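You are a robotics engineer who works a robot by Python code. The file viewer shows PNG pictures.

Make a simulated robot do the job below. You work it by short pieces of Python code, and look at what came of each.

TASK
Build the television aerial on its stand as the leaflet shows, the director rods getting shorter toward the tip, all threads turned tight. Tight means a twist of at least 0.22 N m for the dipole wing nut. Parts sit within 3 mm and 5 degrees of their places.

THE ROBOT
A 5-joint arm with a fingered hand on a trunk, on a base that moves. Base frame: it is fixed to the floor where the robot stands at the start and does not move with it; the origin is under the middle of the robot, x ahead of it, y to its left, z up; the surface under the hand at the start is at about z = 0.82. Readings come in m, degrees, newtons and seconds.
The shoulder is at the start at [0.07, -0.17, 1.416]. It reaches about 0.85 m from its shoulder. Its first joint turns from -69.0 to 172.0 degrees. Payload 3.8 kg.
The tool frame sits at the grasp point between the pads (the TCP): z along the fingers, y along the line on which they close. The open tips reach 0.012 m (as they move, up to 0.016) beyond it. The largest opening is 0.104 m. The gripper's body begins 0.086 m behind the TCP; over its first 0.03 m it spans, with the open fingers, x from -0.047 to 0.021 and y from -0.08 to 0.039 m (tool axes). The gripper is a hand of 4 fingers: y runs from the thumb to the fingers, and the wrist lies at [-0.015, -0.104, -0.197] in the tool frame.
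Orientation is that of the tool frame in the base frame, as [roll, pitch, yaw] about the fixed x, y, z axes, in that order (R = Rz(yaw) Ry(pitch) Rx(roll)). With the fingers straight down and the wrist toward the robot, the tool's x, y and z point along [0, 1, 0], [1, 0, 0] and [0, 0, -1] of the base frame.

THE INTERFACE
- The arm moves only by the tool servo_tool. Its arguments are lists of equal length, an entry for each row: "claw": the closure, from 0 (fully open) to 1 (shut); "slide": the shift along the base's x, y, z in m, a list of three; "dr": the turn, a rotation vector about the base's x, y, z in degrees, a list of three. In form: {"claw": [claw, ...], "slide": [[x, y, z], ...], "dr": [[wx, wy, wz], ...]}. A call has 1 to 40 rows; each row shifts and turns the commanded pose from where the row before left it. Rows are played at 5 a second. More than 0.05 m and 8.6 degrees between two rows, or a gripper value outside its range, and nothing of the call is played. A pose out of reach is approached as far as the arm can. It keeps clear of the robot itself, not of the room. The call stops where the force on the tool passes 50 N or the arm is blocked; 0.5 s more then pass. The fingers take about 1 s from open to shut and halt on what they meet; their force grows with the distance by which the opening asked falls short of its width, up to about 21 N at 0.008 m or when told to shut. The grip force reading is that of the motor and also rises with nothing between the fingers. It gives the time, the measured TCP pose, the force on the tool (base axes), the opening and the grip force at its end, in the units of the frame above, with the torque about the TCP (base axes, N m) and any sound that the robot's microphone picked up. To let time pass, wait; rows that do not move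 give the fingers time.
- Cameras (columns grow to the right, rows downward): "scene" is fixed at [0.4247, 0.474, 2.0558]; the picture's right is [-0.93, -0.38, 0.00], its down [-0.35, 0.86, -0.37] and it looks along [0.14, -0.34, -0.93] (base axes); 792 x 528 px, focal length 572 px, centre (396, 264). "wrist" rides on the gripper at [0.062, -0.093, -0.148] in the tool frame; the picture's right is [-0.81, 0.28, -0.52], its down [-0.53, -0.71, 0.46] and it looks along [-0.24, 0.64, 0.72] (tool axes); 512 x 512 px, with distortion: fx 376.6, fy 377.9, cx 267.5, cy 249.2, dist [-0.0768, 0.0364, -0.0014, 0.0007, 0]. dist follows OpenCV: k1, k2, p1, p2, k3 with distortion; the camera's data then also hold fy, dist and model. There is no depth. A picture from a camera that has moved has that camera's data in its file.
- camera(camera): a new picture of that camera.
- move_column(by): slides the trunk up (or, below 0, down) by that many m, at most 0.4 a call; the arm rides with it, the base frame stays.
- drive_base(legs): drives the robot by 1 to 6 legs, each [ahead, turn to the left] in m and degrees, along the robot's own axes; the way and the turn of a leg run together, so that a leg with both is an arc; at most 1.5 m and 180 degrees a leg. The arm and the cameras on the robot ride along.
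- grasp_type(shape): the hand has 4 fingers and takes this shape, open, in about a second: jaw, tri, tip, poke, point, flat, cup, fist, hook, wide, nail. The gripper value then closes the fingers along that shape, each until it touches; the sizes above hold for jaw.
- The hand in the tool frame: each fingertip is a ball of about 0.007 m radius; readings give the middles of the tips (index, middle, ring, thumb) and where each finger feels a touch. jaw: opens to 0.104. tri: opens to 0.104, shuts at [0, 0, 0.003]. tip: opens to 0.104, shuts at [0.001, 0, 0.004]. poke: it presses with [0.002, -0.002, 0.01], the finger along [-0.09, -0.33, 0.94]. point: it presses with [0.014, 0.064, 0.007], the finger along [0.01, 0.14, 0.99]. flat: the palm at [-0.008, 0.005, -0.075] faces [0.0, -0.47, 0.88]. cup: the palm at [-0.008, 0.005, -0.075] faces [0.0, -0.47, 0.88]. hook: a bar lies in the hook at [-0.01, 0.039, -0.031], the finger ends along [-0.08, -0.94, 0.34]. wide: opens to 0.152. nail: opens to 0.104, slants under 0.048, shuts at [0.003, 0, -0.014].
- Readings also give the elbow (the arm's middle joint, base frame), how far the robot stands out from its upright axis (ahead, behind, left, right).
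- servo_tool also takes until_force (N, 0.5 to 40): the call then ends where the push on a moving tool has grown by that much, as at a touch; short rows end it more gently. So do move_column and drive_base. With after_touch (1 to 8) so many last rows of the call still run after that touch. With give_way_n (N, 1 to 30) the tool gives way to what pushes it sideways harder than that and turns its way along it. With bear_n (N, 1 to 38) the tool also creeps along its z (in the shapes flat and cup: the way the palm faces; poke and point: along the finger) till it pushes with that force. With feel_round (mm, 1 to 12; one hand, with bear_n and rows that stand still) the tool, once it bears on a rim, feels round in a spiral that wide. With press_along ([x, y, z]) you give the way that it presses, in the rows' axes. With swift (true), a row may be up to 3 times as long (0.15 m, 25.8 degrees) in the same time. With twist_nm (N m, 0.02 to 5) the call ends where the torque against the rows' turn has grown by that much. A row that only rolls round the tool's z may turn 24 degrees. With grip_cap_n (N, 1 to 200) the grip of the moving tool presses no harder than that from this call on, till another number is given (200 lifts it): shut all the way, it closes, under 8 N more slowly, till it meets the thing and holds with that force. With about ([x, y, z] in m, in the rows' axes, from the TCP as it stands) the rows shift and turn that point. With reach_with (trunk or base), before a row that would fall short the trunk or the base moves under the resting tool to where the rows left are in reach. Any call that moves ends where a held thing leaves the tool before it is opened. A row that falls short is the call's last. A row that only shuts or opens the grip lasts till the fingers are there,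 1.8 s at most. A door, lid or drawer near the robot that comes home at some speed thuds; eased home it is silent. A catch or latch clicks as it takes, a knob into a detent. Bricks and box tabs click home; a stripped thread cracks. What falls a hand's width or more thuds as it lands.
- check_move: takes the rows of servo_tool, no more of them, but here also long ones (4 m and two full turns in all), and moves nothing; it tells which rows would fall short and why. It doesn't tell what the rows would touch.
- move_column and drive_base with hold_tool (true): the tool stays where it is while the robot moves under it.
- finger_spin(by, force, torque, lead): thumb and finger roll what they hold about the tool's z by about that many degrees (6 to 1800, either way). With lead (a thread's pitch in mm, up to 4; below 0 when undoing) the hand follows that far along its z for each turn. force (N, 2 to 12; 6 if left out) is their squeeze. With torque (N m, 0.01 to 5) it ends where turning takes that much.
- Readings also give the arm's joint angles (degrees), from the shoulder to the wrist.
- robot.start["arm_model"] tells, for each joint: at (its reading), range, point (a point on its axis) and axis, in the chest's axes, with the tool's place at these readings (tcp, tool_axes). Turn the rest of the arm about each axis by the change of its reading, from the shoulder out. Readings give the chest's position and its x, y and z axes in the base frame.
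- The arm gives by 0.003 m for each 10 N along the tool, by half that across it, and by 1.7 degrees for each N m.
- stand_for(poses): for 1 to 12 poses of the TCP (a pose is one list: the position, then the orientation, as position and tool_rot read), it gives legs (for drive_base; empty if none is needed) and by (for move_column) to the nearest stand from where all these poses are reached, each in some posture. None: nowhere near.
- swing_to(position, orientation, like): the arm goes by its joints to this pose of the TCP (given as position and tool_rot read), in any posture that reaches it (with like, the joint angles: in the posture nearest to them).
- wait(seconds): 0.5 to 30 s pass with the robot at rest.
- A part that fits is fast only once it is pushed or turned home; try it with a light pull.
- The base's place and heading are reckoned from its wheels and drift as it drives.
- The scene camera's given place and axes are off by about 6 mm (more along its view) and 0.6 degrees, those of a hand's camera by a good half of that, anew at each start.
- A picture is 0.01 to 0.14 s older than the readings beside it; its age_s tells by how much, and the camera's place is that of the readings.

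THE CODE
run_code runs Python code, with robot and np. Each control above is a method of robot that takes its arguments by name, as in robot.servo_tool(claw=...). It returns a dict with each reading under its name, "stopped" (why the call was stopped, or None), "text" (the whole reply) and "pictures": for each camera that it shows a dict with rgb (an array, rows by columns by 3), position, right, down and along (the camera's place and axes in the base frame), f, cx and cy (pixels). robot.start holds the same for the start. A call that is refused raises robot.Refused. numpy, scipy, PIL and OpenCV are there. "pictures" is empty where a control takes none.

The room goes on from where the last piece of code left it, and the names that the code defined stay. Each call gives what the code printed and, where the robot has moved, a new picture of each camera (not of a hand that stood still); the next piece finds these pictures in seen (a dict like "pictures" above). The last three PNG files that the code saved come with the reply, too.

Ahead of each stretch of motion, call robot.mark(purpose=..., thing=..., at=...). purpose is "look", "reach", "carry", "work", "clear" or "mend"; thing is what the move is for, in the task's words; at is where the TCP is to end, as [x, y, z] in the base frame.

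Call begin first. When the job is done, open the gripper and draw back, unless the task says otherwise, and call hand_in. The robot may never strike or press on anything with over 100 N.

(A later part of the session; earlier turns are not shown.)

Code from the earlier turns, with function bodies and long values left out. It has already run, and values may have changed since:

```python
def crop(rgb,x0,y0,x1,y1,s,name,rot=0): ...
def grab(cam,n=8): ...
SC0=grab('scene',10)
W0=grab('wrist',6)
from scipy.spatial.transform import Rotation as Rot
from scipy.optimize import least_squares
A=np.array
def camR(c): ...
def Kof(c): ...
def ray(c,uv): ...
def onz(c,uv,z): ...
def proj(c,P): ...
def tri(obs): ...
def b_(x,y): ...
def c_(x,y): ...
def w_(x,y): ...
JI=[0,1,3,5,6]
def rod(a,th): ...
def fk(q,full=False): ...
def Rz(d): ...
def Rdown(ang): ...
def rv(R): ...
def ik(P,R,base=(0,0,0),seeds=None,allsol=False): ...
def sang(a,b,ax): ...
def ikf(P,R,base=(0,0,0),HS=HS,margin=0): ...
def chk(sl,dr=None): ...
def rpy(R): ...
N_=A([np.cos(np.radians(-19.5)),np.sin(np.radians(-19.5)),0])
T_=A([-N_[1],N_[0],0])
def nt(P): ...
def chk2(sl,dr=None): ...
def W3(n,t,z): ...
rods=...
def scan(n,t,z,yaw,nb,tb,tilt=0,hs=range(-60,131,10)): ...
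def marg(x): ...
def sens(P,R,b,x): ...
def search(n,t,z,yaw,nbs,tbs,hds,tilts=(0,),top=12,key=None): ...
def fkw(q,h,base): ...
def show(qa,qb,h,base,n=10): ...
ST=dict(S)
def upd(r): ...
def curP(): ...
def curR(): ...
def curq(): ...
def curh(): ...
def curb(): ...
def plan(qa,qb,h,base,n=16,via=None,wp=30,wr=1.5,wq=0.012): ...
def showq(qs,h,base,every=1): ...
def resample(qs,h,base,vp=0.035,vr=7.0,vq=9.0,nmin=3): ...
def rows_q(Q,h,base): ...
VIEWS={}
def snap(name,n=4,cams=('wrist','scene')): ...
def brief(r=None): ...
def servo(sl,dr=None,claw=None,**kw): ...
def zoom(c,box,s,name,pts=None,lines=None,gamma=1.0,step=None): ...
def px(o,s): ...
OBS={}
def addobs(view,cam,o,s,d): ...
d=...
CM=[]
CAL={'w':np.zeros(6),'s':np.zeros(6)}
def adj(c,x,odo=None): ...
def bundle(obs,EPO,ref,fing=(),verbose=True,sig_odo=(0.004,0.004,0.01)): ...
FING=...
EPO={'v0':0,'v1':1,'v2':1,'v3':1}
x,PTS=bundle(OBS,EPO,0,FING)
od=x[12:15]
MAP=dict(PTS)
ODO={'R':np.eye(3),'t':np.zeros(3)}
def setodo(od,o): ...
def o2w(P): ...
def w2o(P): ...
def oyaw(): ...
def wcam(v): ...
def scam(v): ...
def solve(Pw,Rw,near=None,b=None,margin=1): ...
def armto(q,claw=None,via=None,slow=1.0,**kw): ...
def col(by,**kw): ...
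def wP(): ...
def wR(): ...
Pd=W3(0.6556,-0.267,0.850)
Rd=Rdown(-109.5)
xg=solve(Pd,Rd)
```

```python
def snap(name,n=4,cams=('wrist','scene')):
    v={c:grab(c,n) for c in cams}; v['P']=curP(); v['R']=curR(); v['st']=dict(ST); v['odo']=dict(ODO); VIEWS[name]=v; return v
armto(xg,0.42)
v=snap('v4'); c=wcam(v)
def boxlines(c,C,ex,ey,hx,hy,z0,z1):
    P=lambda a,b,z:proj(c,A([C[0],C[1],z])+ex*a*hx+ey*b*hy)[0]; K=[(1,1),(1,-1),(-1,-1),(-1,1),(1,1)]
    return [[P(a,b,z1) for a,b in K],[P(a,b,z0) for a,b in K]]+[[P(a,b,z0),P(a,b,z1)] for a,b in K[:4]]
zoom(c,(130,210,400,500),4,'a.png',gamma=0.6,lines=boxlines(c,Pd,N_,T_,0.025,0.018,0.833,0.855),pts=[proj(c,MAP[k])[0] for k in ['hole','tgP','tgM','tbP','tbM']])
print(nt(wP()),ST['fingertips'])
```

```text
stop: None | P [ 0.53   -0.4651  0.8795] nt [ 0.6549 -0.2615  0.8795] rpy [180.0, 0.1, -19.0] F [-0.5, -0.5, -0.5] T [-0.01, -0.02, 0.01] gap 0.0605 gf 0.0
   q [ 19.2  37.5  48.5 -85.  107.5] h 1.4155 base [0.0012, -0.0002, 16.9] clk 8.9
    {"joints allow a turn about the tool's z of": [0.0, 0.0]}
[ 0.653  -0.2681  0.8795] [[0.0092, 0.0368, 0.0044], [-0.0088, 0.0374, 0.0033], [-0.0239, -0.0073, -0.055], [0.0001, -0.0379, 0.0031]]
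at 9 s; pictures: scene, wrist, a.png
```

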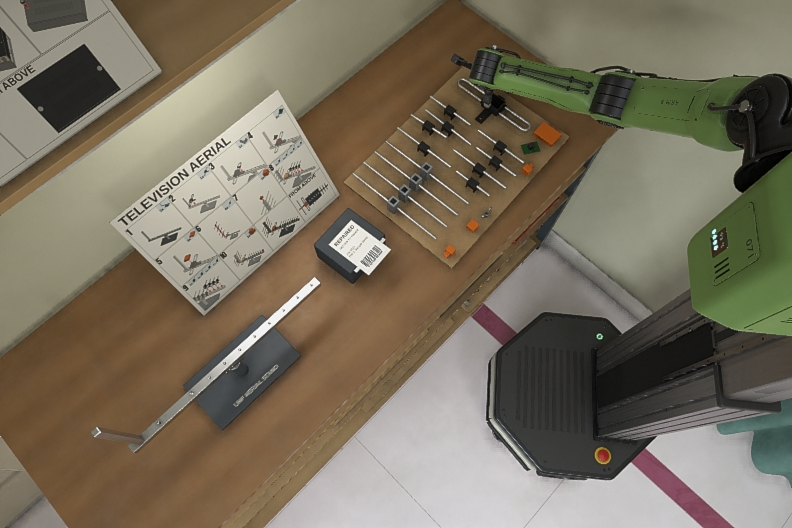

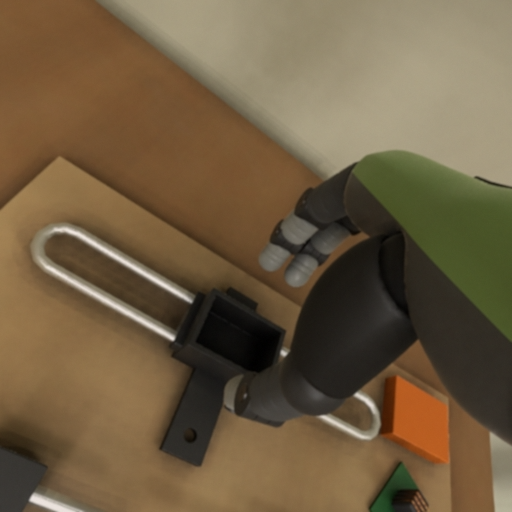

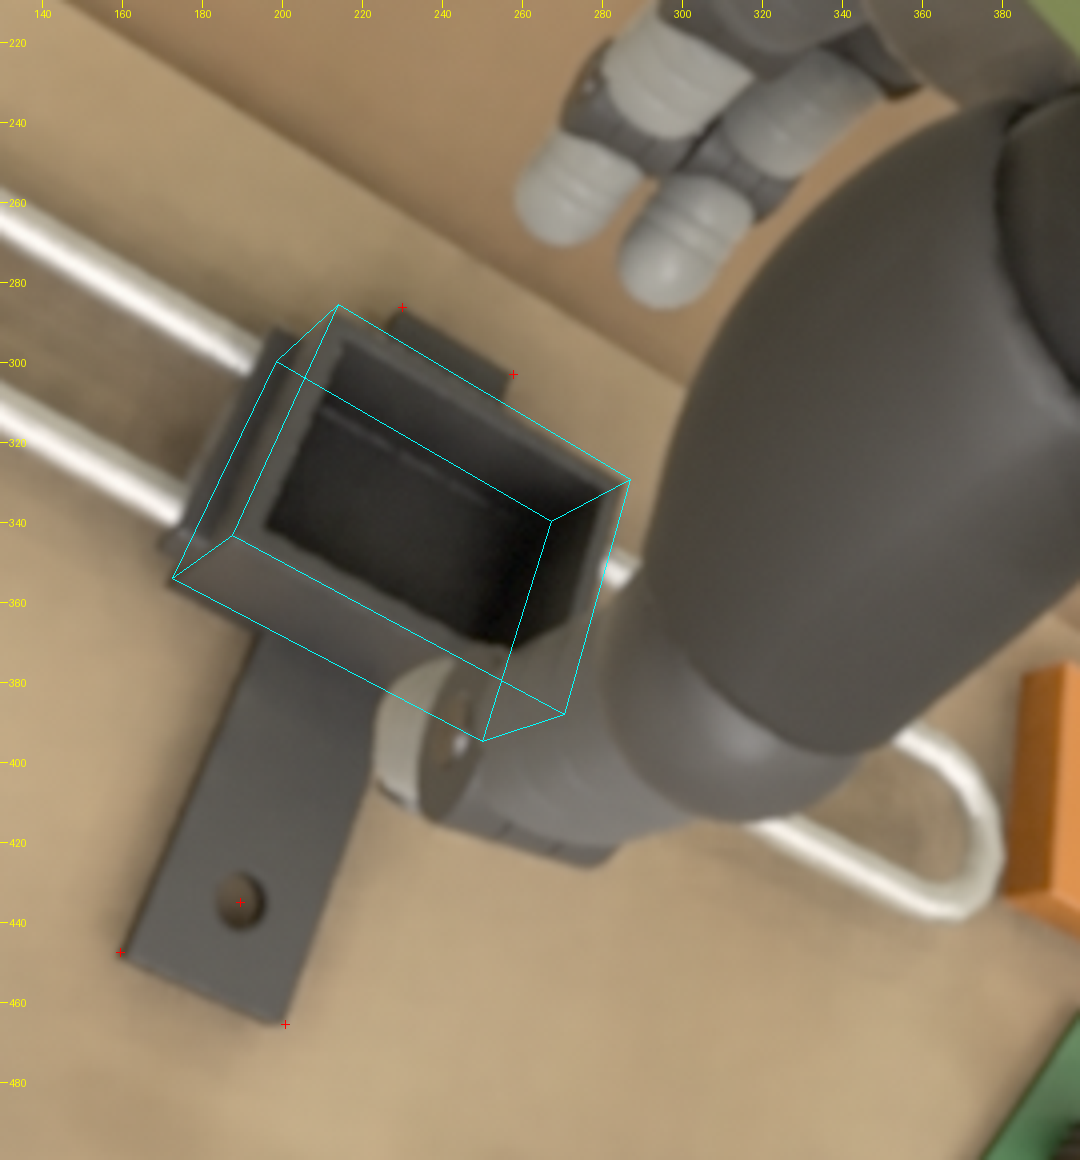

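```python
col(-0.030,until_force=4)
r=servo([[0,0,0]]*3,claw=[0.6,0.8,1.0],grip_cap_n=15); print(r['text'])
v=snap('v5')
```

```text
stop: None | P [ 0.5307 -0.4646  0.85  ] nt [ 0.6553 -0.2608  0.85  ] rpy [180.0, 0.1, -19.0] F [-0.5, -0.9, -0.5] T [0.03, 0.01, -0.04] gap 0.0604 gf 0.0
   q [ 19.3  37.4  48.4 -84.8 107.5] h 1.3868 base [0.0012, -0.0002, 16.9] clk 11.6
stop: None | P [ 0.5308 -0.4649  0.8502] nt [ 0.6555 -0.261   0.8502] rpy [180.0, 0.0, -19.0] F [-0.2, -0.4, 1.1] T [-0.02, -0.01, -0.03] gap 0.032 gf 14.9
   q [ 19.3  37.5  48.3 -84.8 107.5] h 1.3868 base [0.0012, -0.0002, 16.9] clk 13.8
    {'mean force': [0.13, -0.08, 0.45], 'touch': [[0.0085, 0.0178, 0.0039], [-0.009, 0.0184, 0.0023], None, [0.0004, -0.0183, 0.0029]], "joints allow a turn about the tool's z of": [0.0, 0.0]}
clock: 13.8
position: [0.5308, -0.4649, 0.8502]
tool_rot: [180.0, 0.0, -19.0]
contact_force: [-0.2, -0.4, 1.1]
mean force: [0.13, -0.08, 0.45]
ft_torque: [-0.02, -0.01, -0.03]
finger_gap: 0.032
gripper_force: 14.9
shape: tri
fingertips: [[0.009, 0.0228, 0.0041], [-0.009, 0.023, 0.0028], [-0.0256, -0.0057, -0.0632], [0.0002, -0.0232, 0.0025]]
touch: [[0.0085, 0.0178, 0.0039], [-0.009, 0.0184, 0.0023], -, [0.0004, -0.0183, 0.0029]]
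joint angles: [19.3, 37.5, 0.0, 48.3, 0.0, -84.8, 107.5]
elbow: [0.2884, -0.3051, 1.1434]
joints allow a turn about the tool's z of: [0.0, 0.0]
trunk travel left (down, up): [-0.838, 0.102]
robot x, y, heading: [0.0012, -0.0002, 16.9]
stands out: [0.508, 0.272, 0.309, 0.648]
chest position: [-0.0003, -0.0001, 1.3868]
chest axes: [[0.9578, 0.2873, 0.0001], [-0.2873, 0.9578, 0.0002], [0.0, -0.0002, 1.0]]
at 14 s; pictures: scene, wrist
```

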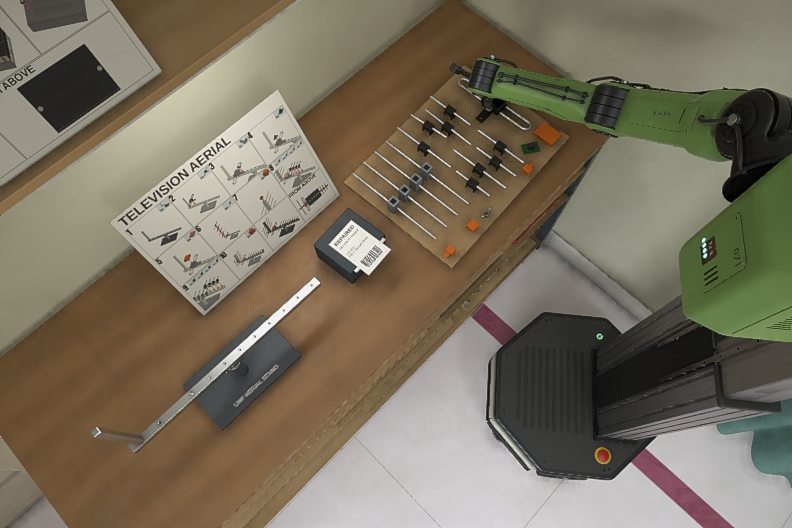

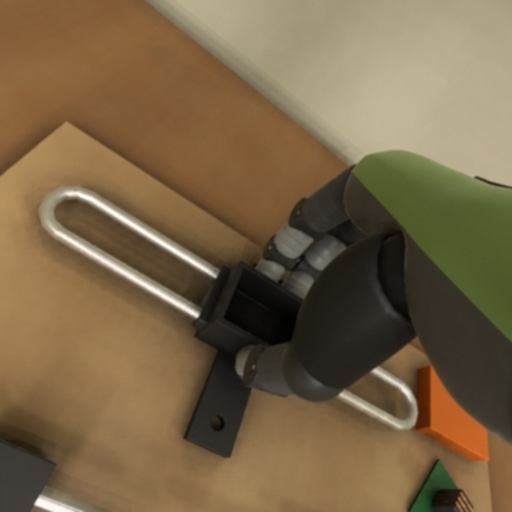

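```python
SCc=scam(VIEWS['v0']); Wc=wcam(VIEWS['v0'])
print('hole2',nt(onz(Wc,OBS[('v0','wrist','hole2')],0.8337)),'hole',nt(onz(Wc,OBS[('v0','wrist','hole')],0.8337)))
studs_px=[(1208,126),(1138,187),(1068,251),(996,317),(923,382),(848,448),(773,516),(697,587),(608,665),(444,813)]
print('mast',nt(onz(SCc,c_(862,552),0.836)),'plate',[nt(onz(SCc,c_(*u),0.836)) for u in [(1155,480),(763,850),(565,630),(962,274)]])
for z in [0.92,0.94,0.96]:
    print(z,[nt(onz(SCc,c_(*u),z))[:2].round(4).tolist() for u in studs_px],'foot',nt(onz(SCc,c_(350,900),z)))
for z in [1.05,1.1,1.15]: print('post top',nt(onz(SCc,c_(130,860),z)))
zoom(SC0,(80,360,230,470),9,'a.png'); zoom(SC0,(190,265,330,400),9,'b.png')
bb=W3(0.03,0.42,0); bb=(bb[0],bb[1],68)
xp=ikf(W3(0.645,0.765,0.96),Rdown(67.6),bb); print(xp)
qs=plan(curq(),xp[0][:5],1.48,curb(),via=[0,0,0.03]); showq(qs,1.48,curb(),2)
```

```text
hole2 [ 0.6562 -0.2947  0.8337] hole [ 0.6555 -0.2158  0.8337]
mast [0.6349 0.6228 0.836 ] plate [array([0.5637, 0.5182, 0.836 ]), array([0.575 , 0.7331, 0.836 ]), array([0.7042, 0.7283, 0.836 ]), array([0.6926, 0.5098, 0.836 ])]
0.92 [[0.6305, 0.4018], [0.6334, 0.4402], [0.6352, 0.4789], [0.637, 0.5181], [0.6394, 0.5565], [0.642, 0.5952], [0.644, 0.6337], [0.6454, 0.6725], [0.6485, 0.7159], [0.6528, 0.7946]] foot [0.6545 0.8389 0.92  ]
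0.94 [[0.6235, 0.405], [0.6262, 0.4427], [0.628, 0.4807], [0.6298, 0.5192], [0.6322, 0.557], [0.6348, 0.5949], [0.6367, 0.6327], [0.6381, 0.6709], [0.6411, 0.7135], [0.6453, 0.7908]] foot [0.6471 0.8343 0.94  ]
0.96 [[0.6164, 0.4082], [0.6191, 0.4452], [0.6209, 0.4826], [0.6226, 0.5203], [0.6249, 0.5574], [0.6275, 0.5947], [0.6294, 0.6318], [0.6307, 0.6693], [0.6337, 0.7111], [0.6379, 0.787]] foot [0.6396 0.8298 0.96  ]
post top [0.6715 0.8503 1.05  ]
post top [0.6495 0.8368 1.1   ]
post top [0.6275 0.8234 1.15  ]
[array([-53.0199,  93.2043,  74.2212,  15.5537,  93.5353,   1.3773])]
[ 19.  38.  48. -85. 108.] [ 0.655 -0.262  0.944] tilt 0 yaw -109 el [ 0.37 -0.19  1.24] wr [ 0.64 -0.16  1.14]
[ 12.  39.  58. -80. 100.] [ 0.66  -0.264  0.947] tilt 2 yaw -94 el [ 0.35 -0.22  1.23] wr [ 0.61 -0.16  1.14]
[  3.  42.  68. -72.  94.] [ 0.662 -0.265  0.952] tilt 5 yaw -79 el [ 0.32 -0.25  1.23] wr [ 0.58 -0.17  1.14]
[ -8.  46.  77. -60.  91.] [ 0.661 -0.267  0.963] tilt 10 yaw -62 el [ 0.3  -0.3   1.24] wr [ 0.54 -0.2   1.14]
[-22.  55.  84. -44.  93.] [ 0.656 -0.27   0.986] tilt 14 yaw -45 el [ 0.28 -0.35  1.29] wr [ 0.51 -0.24  1.15]
[-37.  70.  87. -26. 102.] [ 0.653 -0.272  1.019] tilt 13 yaw -27 el [ 0.31 -0.38  1.37] wr [ 0.51 -0.29  1.19]
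[-46.  82.  83. -11. 104.] [ 0.654 -0.27   1.038] tilt 8 yaw -12 el [ 0.34 -0.38  1.42] wr [ 0.53 -0.31  1.22]
[-50.  88.  79.   3. 100.] [ 0.655 -0.267  1.05 ] tilt 4 yaw 2 el [ 0.37 -0.36  1.45] wr [ 0.55 -0.33  1.24]
[-53.  93.  74.  16.  94.] [ 0.653 -0.264  1.063] tilt 0 yaw 16 el [ 0.38 -0.35  1.47] wr [ 0.58 -0.34  1.26]
at 14 s; pictures: a.png, b.png
```

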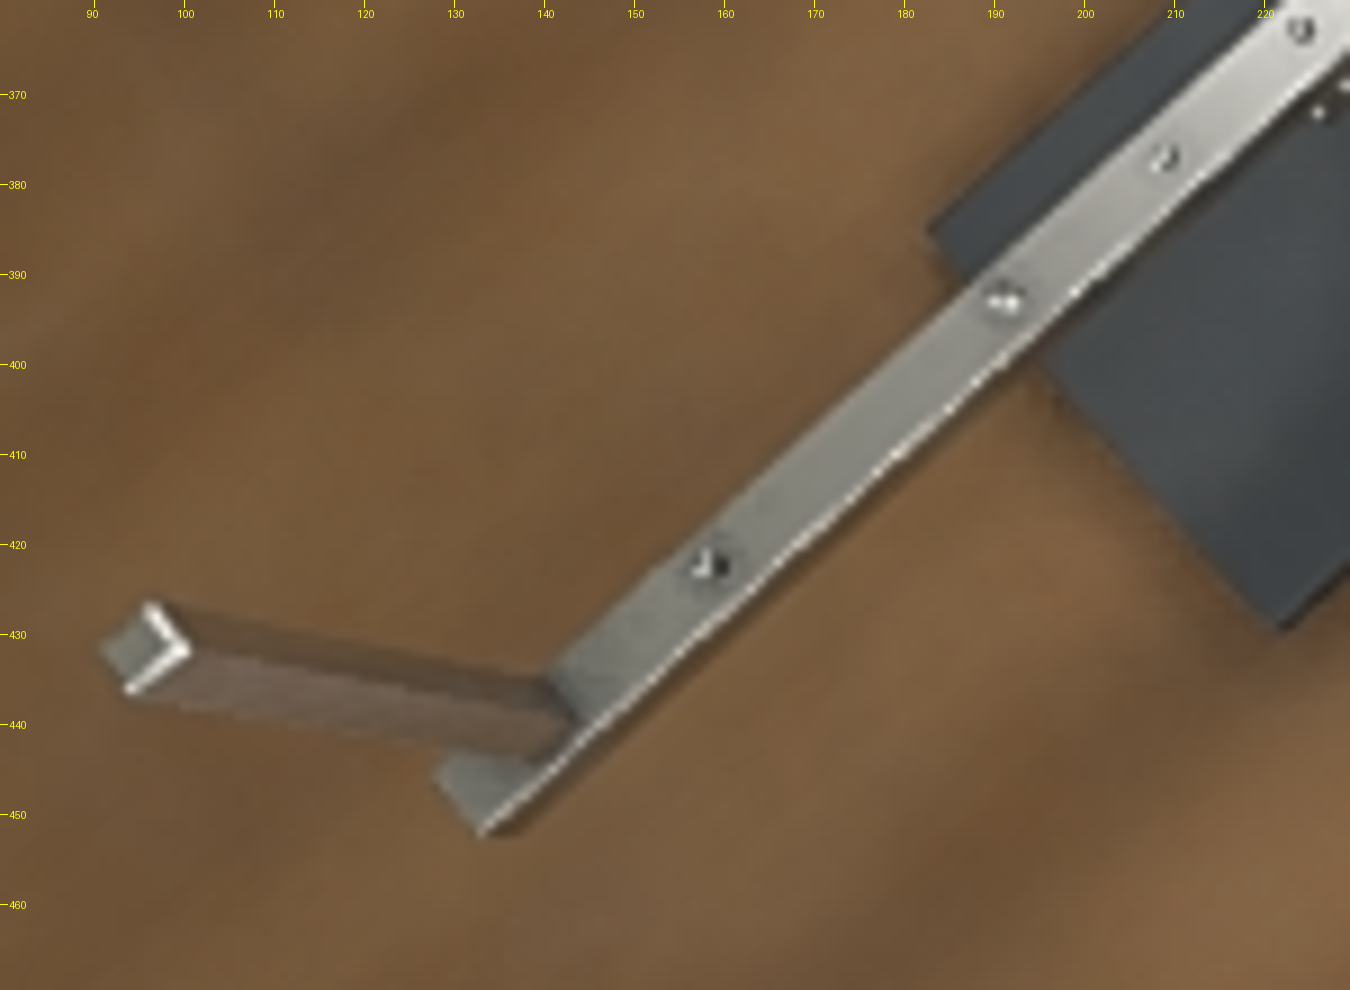

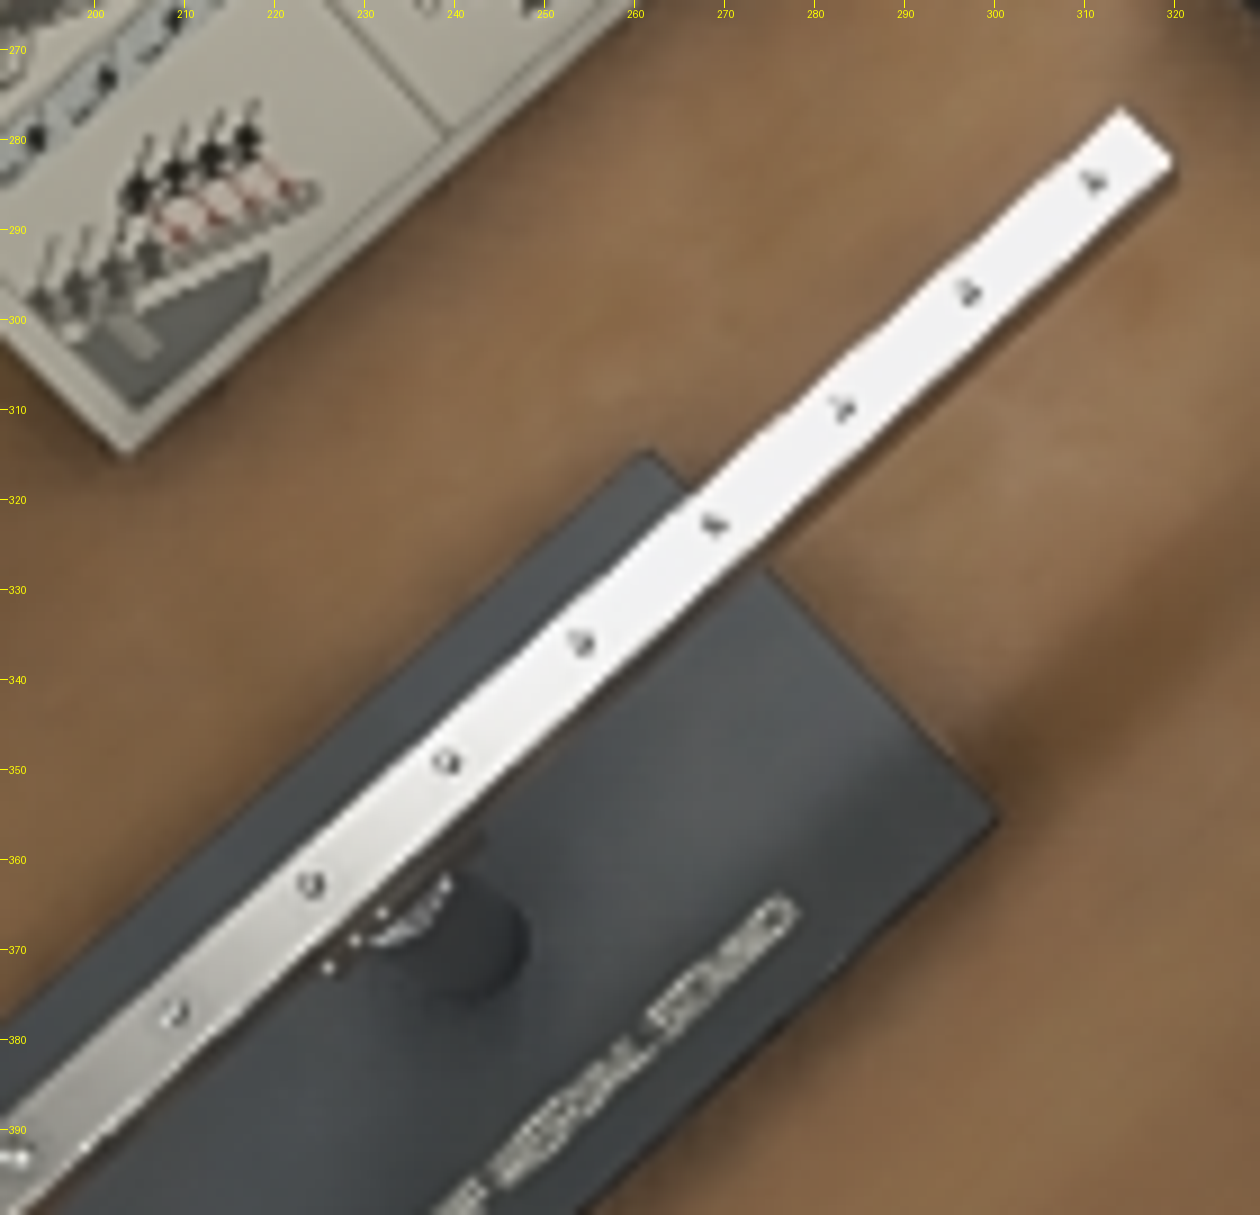

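```python
def tcam(v=None):  # calibrated wrist camera in the tool frame (mean mount)
    c=dict(W0); m=A(CM).mean(0); R=Rot.from_rotvec(m[3:]).as_matrix(); c.update(position=A([0.062,-0.0926,-0.1477]),right=R[:,0],down=R[:,1],along=R[:,2])
    c=adj(c,CAL['w'])
    if v is not None: c['rgb']=v['wrist']['rgb']; c['avg']=v['wrist']['avg']
    return c
def onpl(c,uv,n,d):
    r=ray(c,uv); o=c['position']; n=A(n,float); return o+r*(d-o@n)/(r@n)
tc=tcam(VIEWS['v5'])
L=[[proj(tc,A([0.009,y,z]))[0] for z in np.linspace(-0.1,0.01,12)] for y in [0.02,0.04,0.05,0.06,0.07]]+[[proj(tc,A([0.009,y,z]))[0] for y in np.linspace(0.02,0.07,6)] for z in [0,-0.025,-0.05,-0.075]]
zoom(tc,(150,130,420,470),4,'a.png',gamma=0.6,lines=L)
zoom(VIEWS['v0']['scene'],(500,0,660,110),8,'b.png'); zoom(VIEWS['v2']['scene'],(430,0,600,130),8,'c.png')
```

```text
at 14 s; pictures: a.png, b.png, c.png
```

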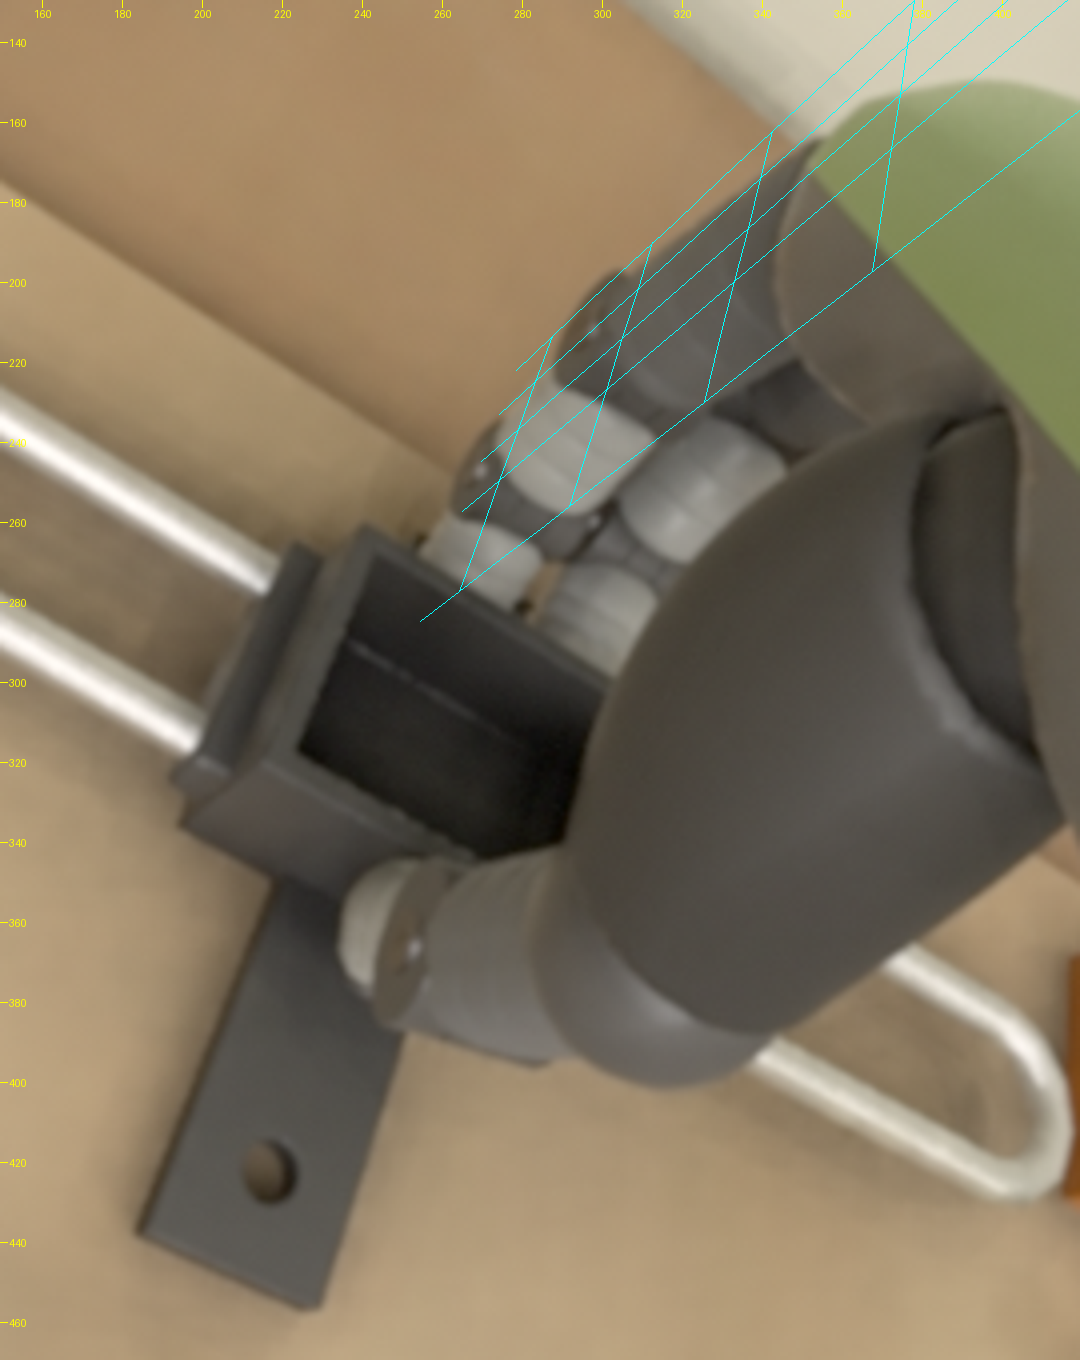

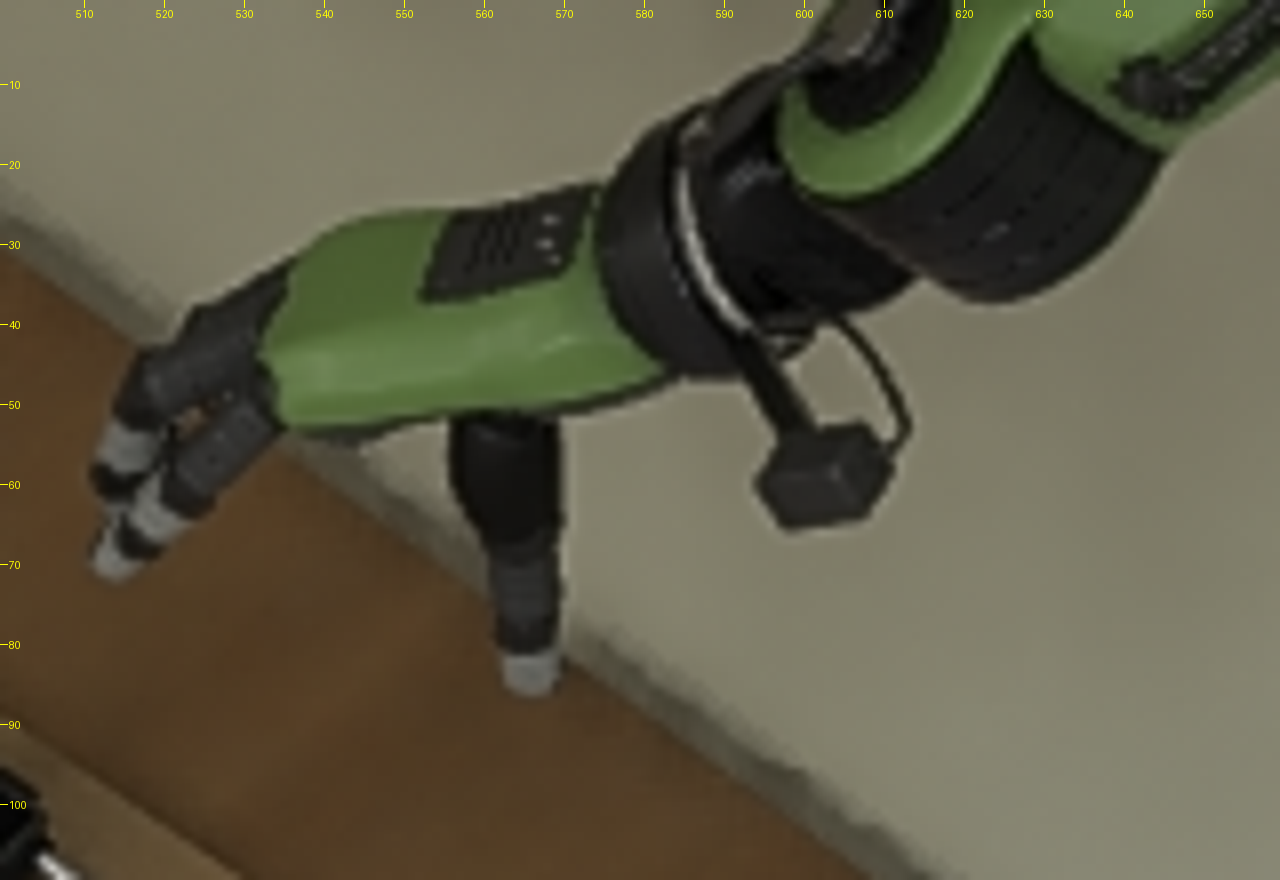

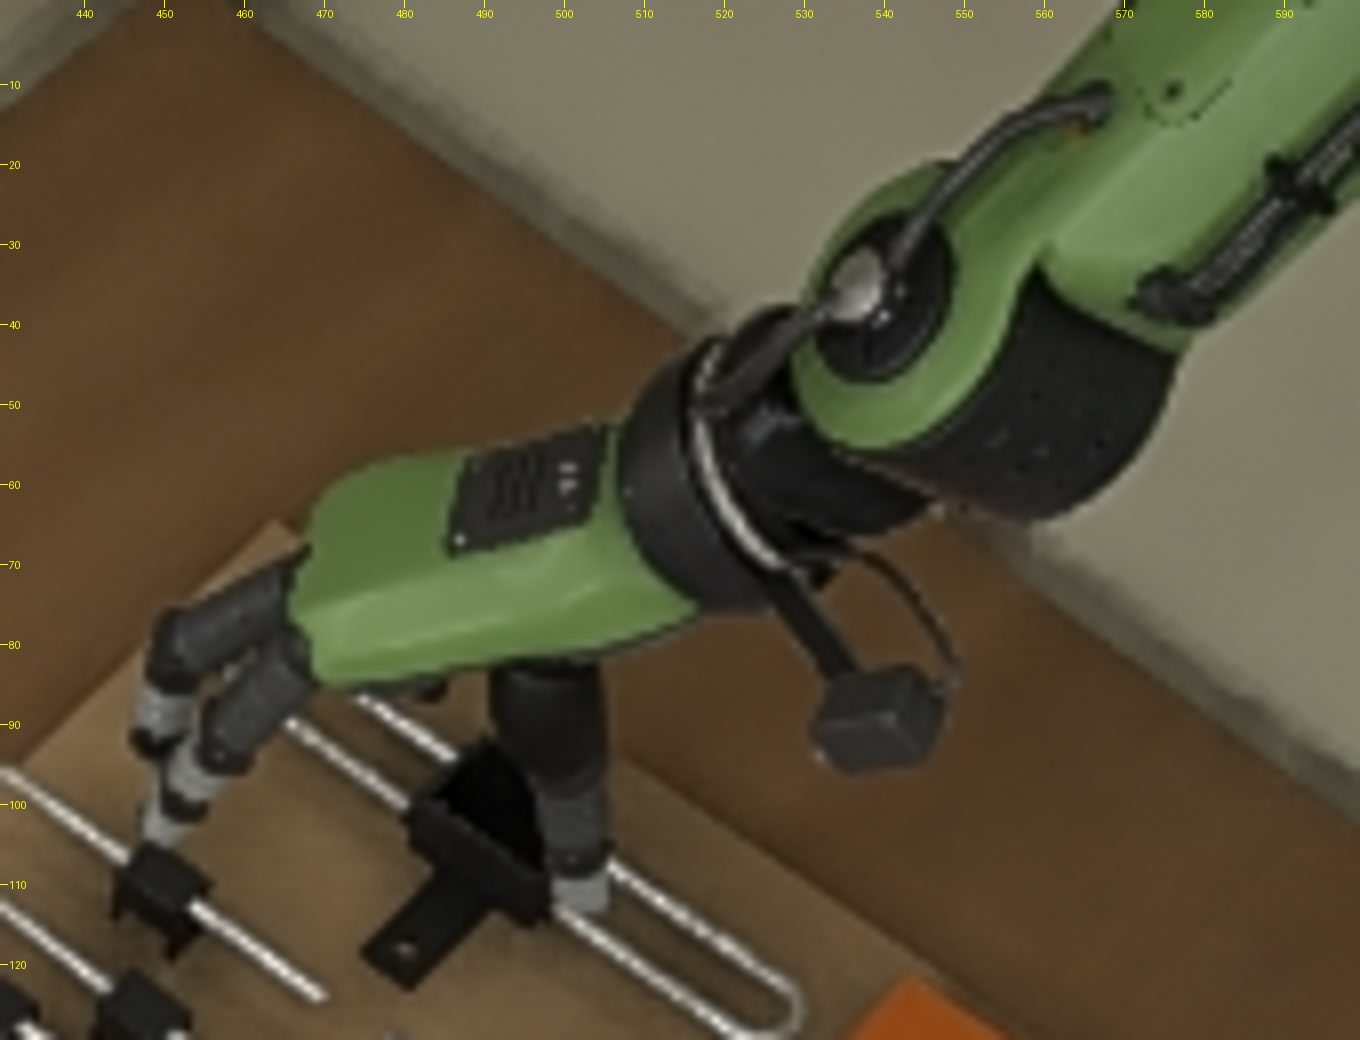

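```python
BY=67.5
def wbase():
    b=curb(); p=o2w(A([b[0],b[1],0])); return p,b[2]+oyaw()
def drive(legs,**kw):
    r=robot.drive_base(legs=[[float(a),float(t)] for a,t in legs],**kw); brief(r); p,hd=wbase(); print('   base nt',nt(p)[:2],'hd %.1f'%hd); return r
def simlegs(p,hd,legs):
    p=p.copy()
    for a,t in legs:
        th=np.radians(t); ch=a if abs(th)<1e-6 else a*np.sin(th/2)/(th/2); m=np.radians(hd+t/2); p=p+ch*A([np.cos(m),np.sin(m),0]); hd+=t
    return p,hd
def turn_arc(n,t,hd1):
    p,hd=wbase(); g=W3(n,t,0)
    s=least_squares(lambda x:(simlegs(p,hd,[[0,x[0]],[x[1],hd1-hd-x[0]]])[0]-g)[:2],[hd1-hd,(g-p)@A([np.cos(np.radians(hd1)),np.sin(np.radians(hd1)),0])]).x
    return [[0,s[0]],[s[1],hd1-hd-s[0]]]
robot.mark(purpose='carry',thing='dipole',at=W3(0.644,0.764,0.962).tolist())
col(0.09)
bb=W3(0.03,0.41,0); bb=(bb[0],bb[1],68)
xp=ikf(W3(0.64,0.70,0.96),Rdown(BY),bb)[0]; print(xp)
armto(xp,via=[0,0,0.03],slow=0.9)
v=snap('v6')
legs=turn_arc(0.03,0.41,68); print(legs)
```

```text
stop: None | P [ 0.531  -0.4655  0.9392] nt [ 0.6559 -0.2615  0.9392] rpy [179.9, 0.1, -19.0] F [-0.3, 0.3, -0.9] T [-0.01, 0.02, -0.02] gap 0.0319 gf 14.9
   q [ 19.1  37.5  48.7 -85.2 107.5] h 1.4739 base [0.0012, -0.0002, 16.9] clk 15.5
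    {'touch': [[0.0091, 0.0176, 0.0031], [-0.0094, 0.0196, 0.0032], None, [-0.0002, -0.0187, 0.003]]}
[-52.9763  84.2052  74.4855  15.2281  84.616    1.4195]
stop: None | P [ 0.4756 -0.482   1.0158] nt [ 0.6092 -0.2956  1.0158] rpy [179.9, -0.2, 106.5] F [-0.2, 0.2, -1.1] T [-0.01, -0.01, -0.03] gap 0.032 gf 15.6
   q [-52.9  84.3  74.3  15.6  84.5] h 1.4755 base [0.0012, -0.0002, 16.9] clk 20.7
    {'touch': [[0.0091, 0.0191, 0.0038], [-0.0091, 0.0192, 0.0031], None, [0.0009, -0.0171, 0.0023]], "joints allow a turn about the tool's z of": [0.0, 0.0]}
[[0, np.float64(48.948529240374214)], [np.float64(0.41050979214031813), np.float64(2.9766908659005935)]]
at 21 s; pictures: scene, wrist
```

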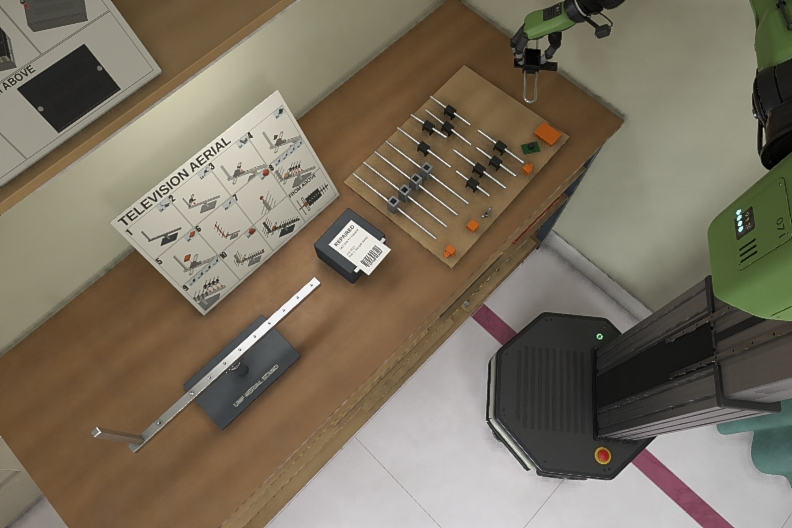

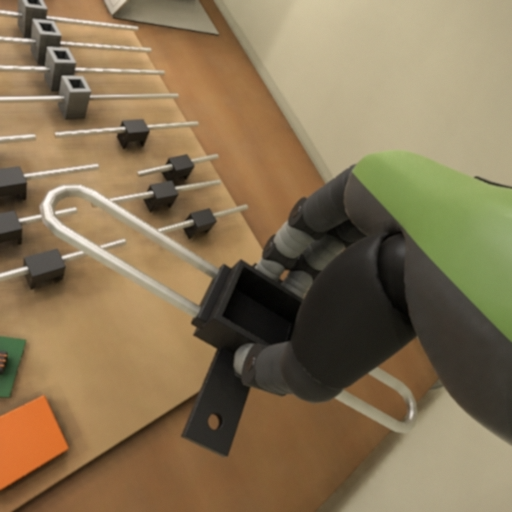

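```python
drive(legs)
v=snap('v7')
c=wcam(v); ST8=[onz(SCc,c_(*u),0.943) for u in studs_px]
zoom(c,(0,0,512,512),2.5,'a.png',pts=proj(c,A(ST8)),gamma=0.8)
```

```text
stop: None | P [0.8141 0.4919 1.016 ] nt [0.6032 0.7354 1.016 ] rpy [179.7, 0.0, 160.6] F [-0.1, -0.5, -0.8] T [0.02, 0.02, -0.01] gap 0.0323 gf 15.0
   q [-52.8  84.1  74.5  15.3  84.4] h 1.4769 base [0.1447, 0.3855, 71.3] clk 25.6
    {'touch': [[0.0087, 0.0187, 0.0044], [-0.0088, 0.0188, 0.0034], None, [0.0009, -0.0177, 0.0019]]}
   base nt [0.0145 0.4134] hd 70.4
at 26 s; pictures: scene, wrist, a.png
```

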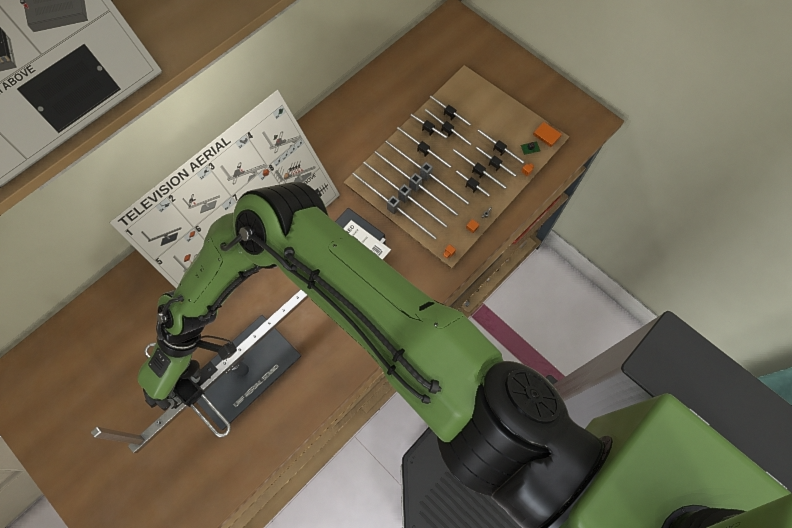

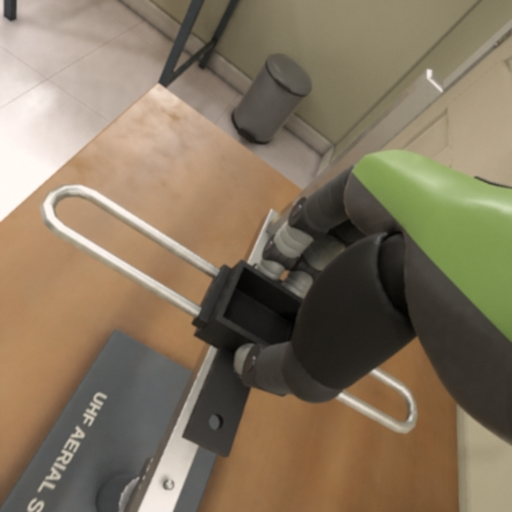

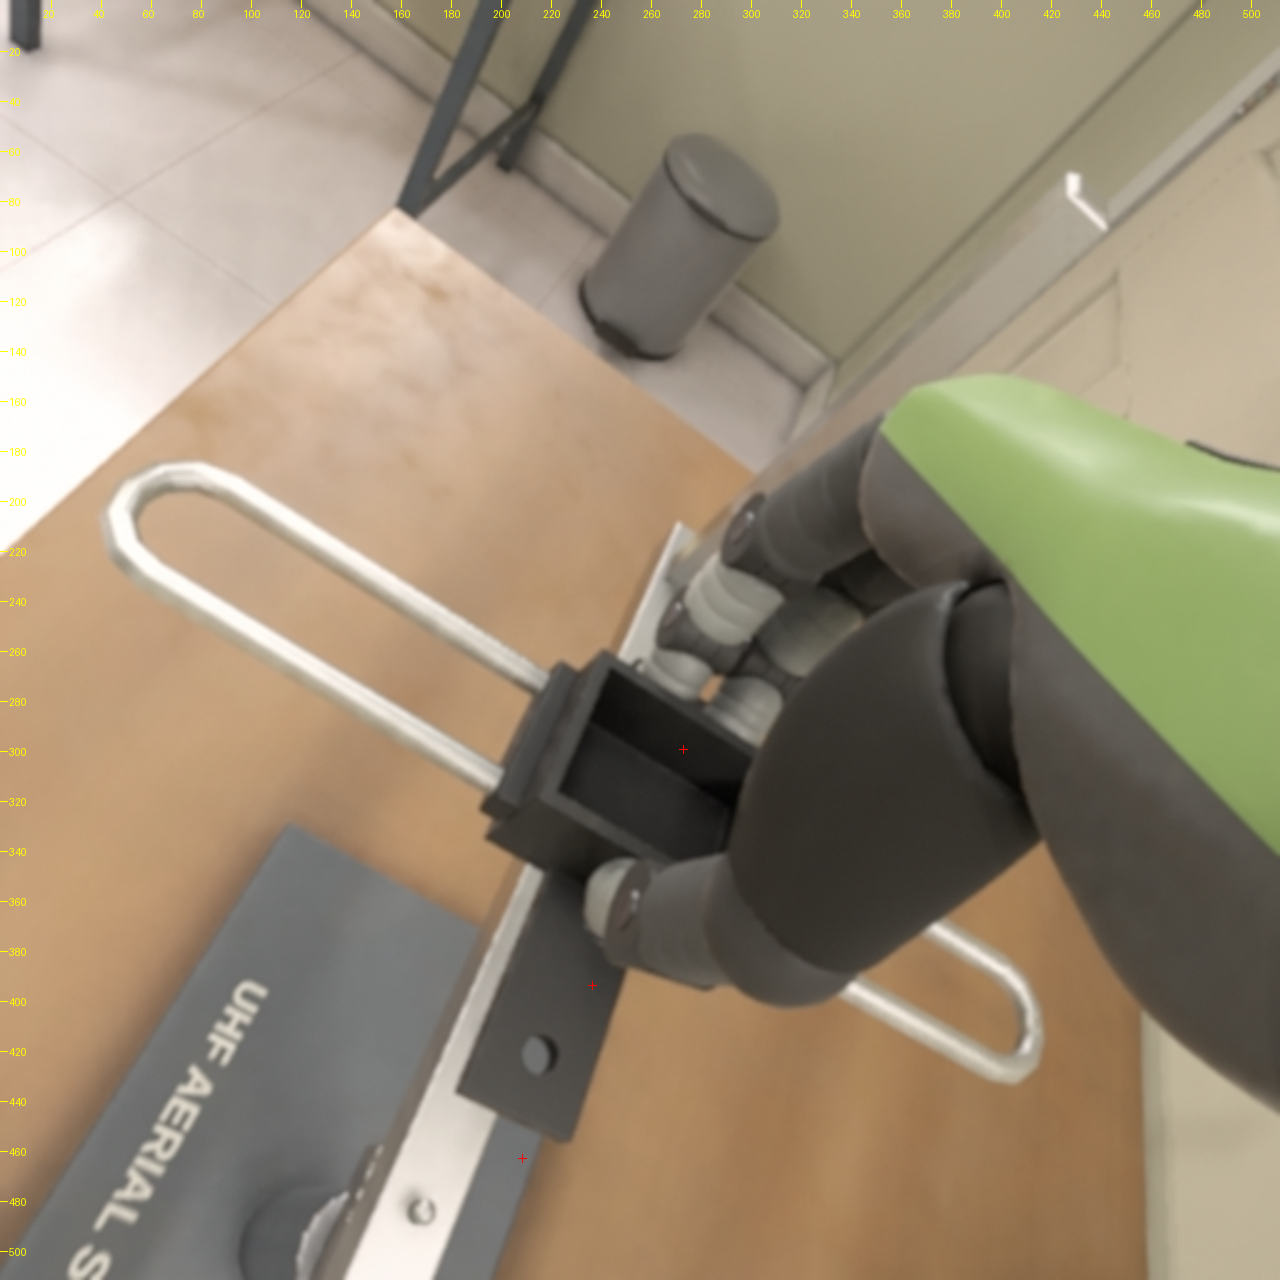

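```python
addobs('v0','scene',(80,360),9,dict(s8=(1164,157),pMM=(186,650),pMP=(128,692),pPM=(152,604),reP=(436,775),reM=(482,833),plPP=(927,230),plMP=(1281,630),pin=(708,563),bolt=(1004,300)))
addobs('v0','scene',(190,265),9,dict(tpP=(1121,106),tpM=(1173,160),s1=(1093,181),s2=(968,292),s3=(843,408),s4=(713,524),s5=(581,642),s6=(447,763),s7=(312,884),plPM=(648,450),plMM=(999,818)))
zoom(VIEWS['v7']['scene'],(120,320,260,460),8,'a.png'); zoom(VIEWS['v7']['wrist'],(380,40,480,140),8,'b.png')
addobs('v7','wrist',(0,0),2.5,dict(s8=(421,1211),plMP=(288,822),reM=(679,521),pMM=(1071,192),pMP=(1075,174),pPM=(1107,228)))
def locate(vn,pairs,sig=(0.05,0.05,0.1),apply=True,also=()):
    # pairs: (world point, pixel); solves the base's offset from the reckoning
    v=VIEWS[vn]; c0=adj(v['wrist'],CAL['w']); o=A(list(v['st']['chest position'][:2])+[0]); O=v['odo']
    def mk(x):
        Q=Rz(np.degrees(x[2])); ow=O['R']@o+O['t']; return {'R':Q@O['R'],'t':Q@(O['t']-ow)+ow+A([x[0],x[1],0])}
    def f(x):
        c=wcam({'wrist':v['wrist'],'odo':mk(x)}); return np.r_[(proj(c,A([p for p,_ in pairs]))-A([u for _,u in pairs])).ravel(),x/sig]
    s=least_squares(f,np.zeros(3),x_scale=0.01); print('odo change',s.x[:2],np.degrees(s.x[2]),'res',f(s.x)[:-3].reshape(-1,2).round(1).tolist())
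    if apply:
        ODO.update(mk(s.x)); v['odo']=dict(ODO)
        for k in also: VIEWS[k]['odo']=dict(ODO)
    return s
for zb,zp in [(0.93,1.09),(0.94,1.10),(0.95,1.11)]:
    Z=dict(s8=zb+0.003,plMP=0.836,reM=zb,pMM=zp,pMP=zp,pPM=zp)
    locate('v7',[(onz(SCc,OBS[('v0','scene',k)],z),OBS[('v7','wrist',k)]) for k,z in Z.items()],apply=False)
```

```text
odo change [0.0107 0.0177] -2.943658838660561 res [[21.6, -51.0], [-10.7, 10.3], [-9.0, 9.1], [-22.9, 30.3], [-22.4, 29.8], [-23.5, 28.3]]
odo change [0.0145 0.0182] -2.476458667558233 res [[15.5, -41.9], [-15.4, 16.5], [-9.0, 8.4], [-14.1, 20.7], [-13.8, 20.2], [-14.0, 19.6]]
odo change [0.0178 0.019 ] -2.0467937984103513 res [[9.2, -32.1], [-19.7, 22.7], [-8.8, 7.4], [-3.8, 9.5], [-3.7, 9.1], [-3.0, 9.5]]
at 26 s; pictures: a.png, b.png
```

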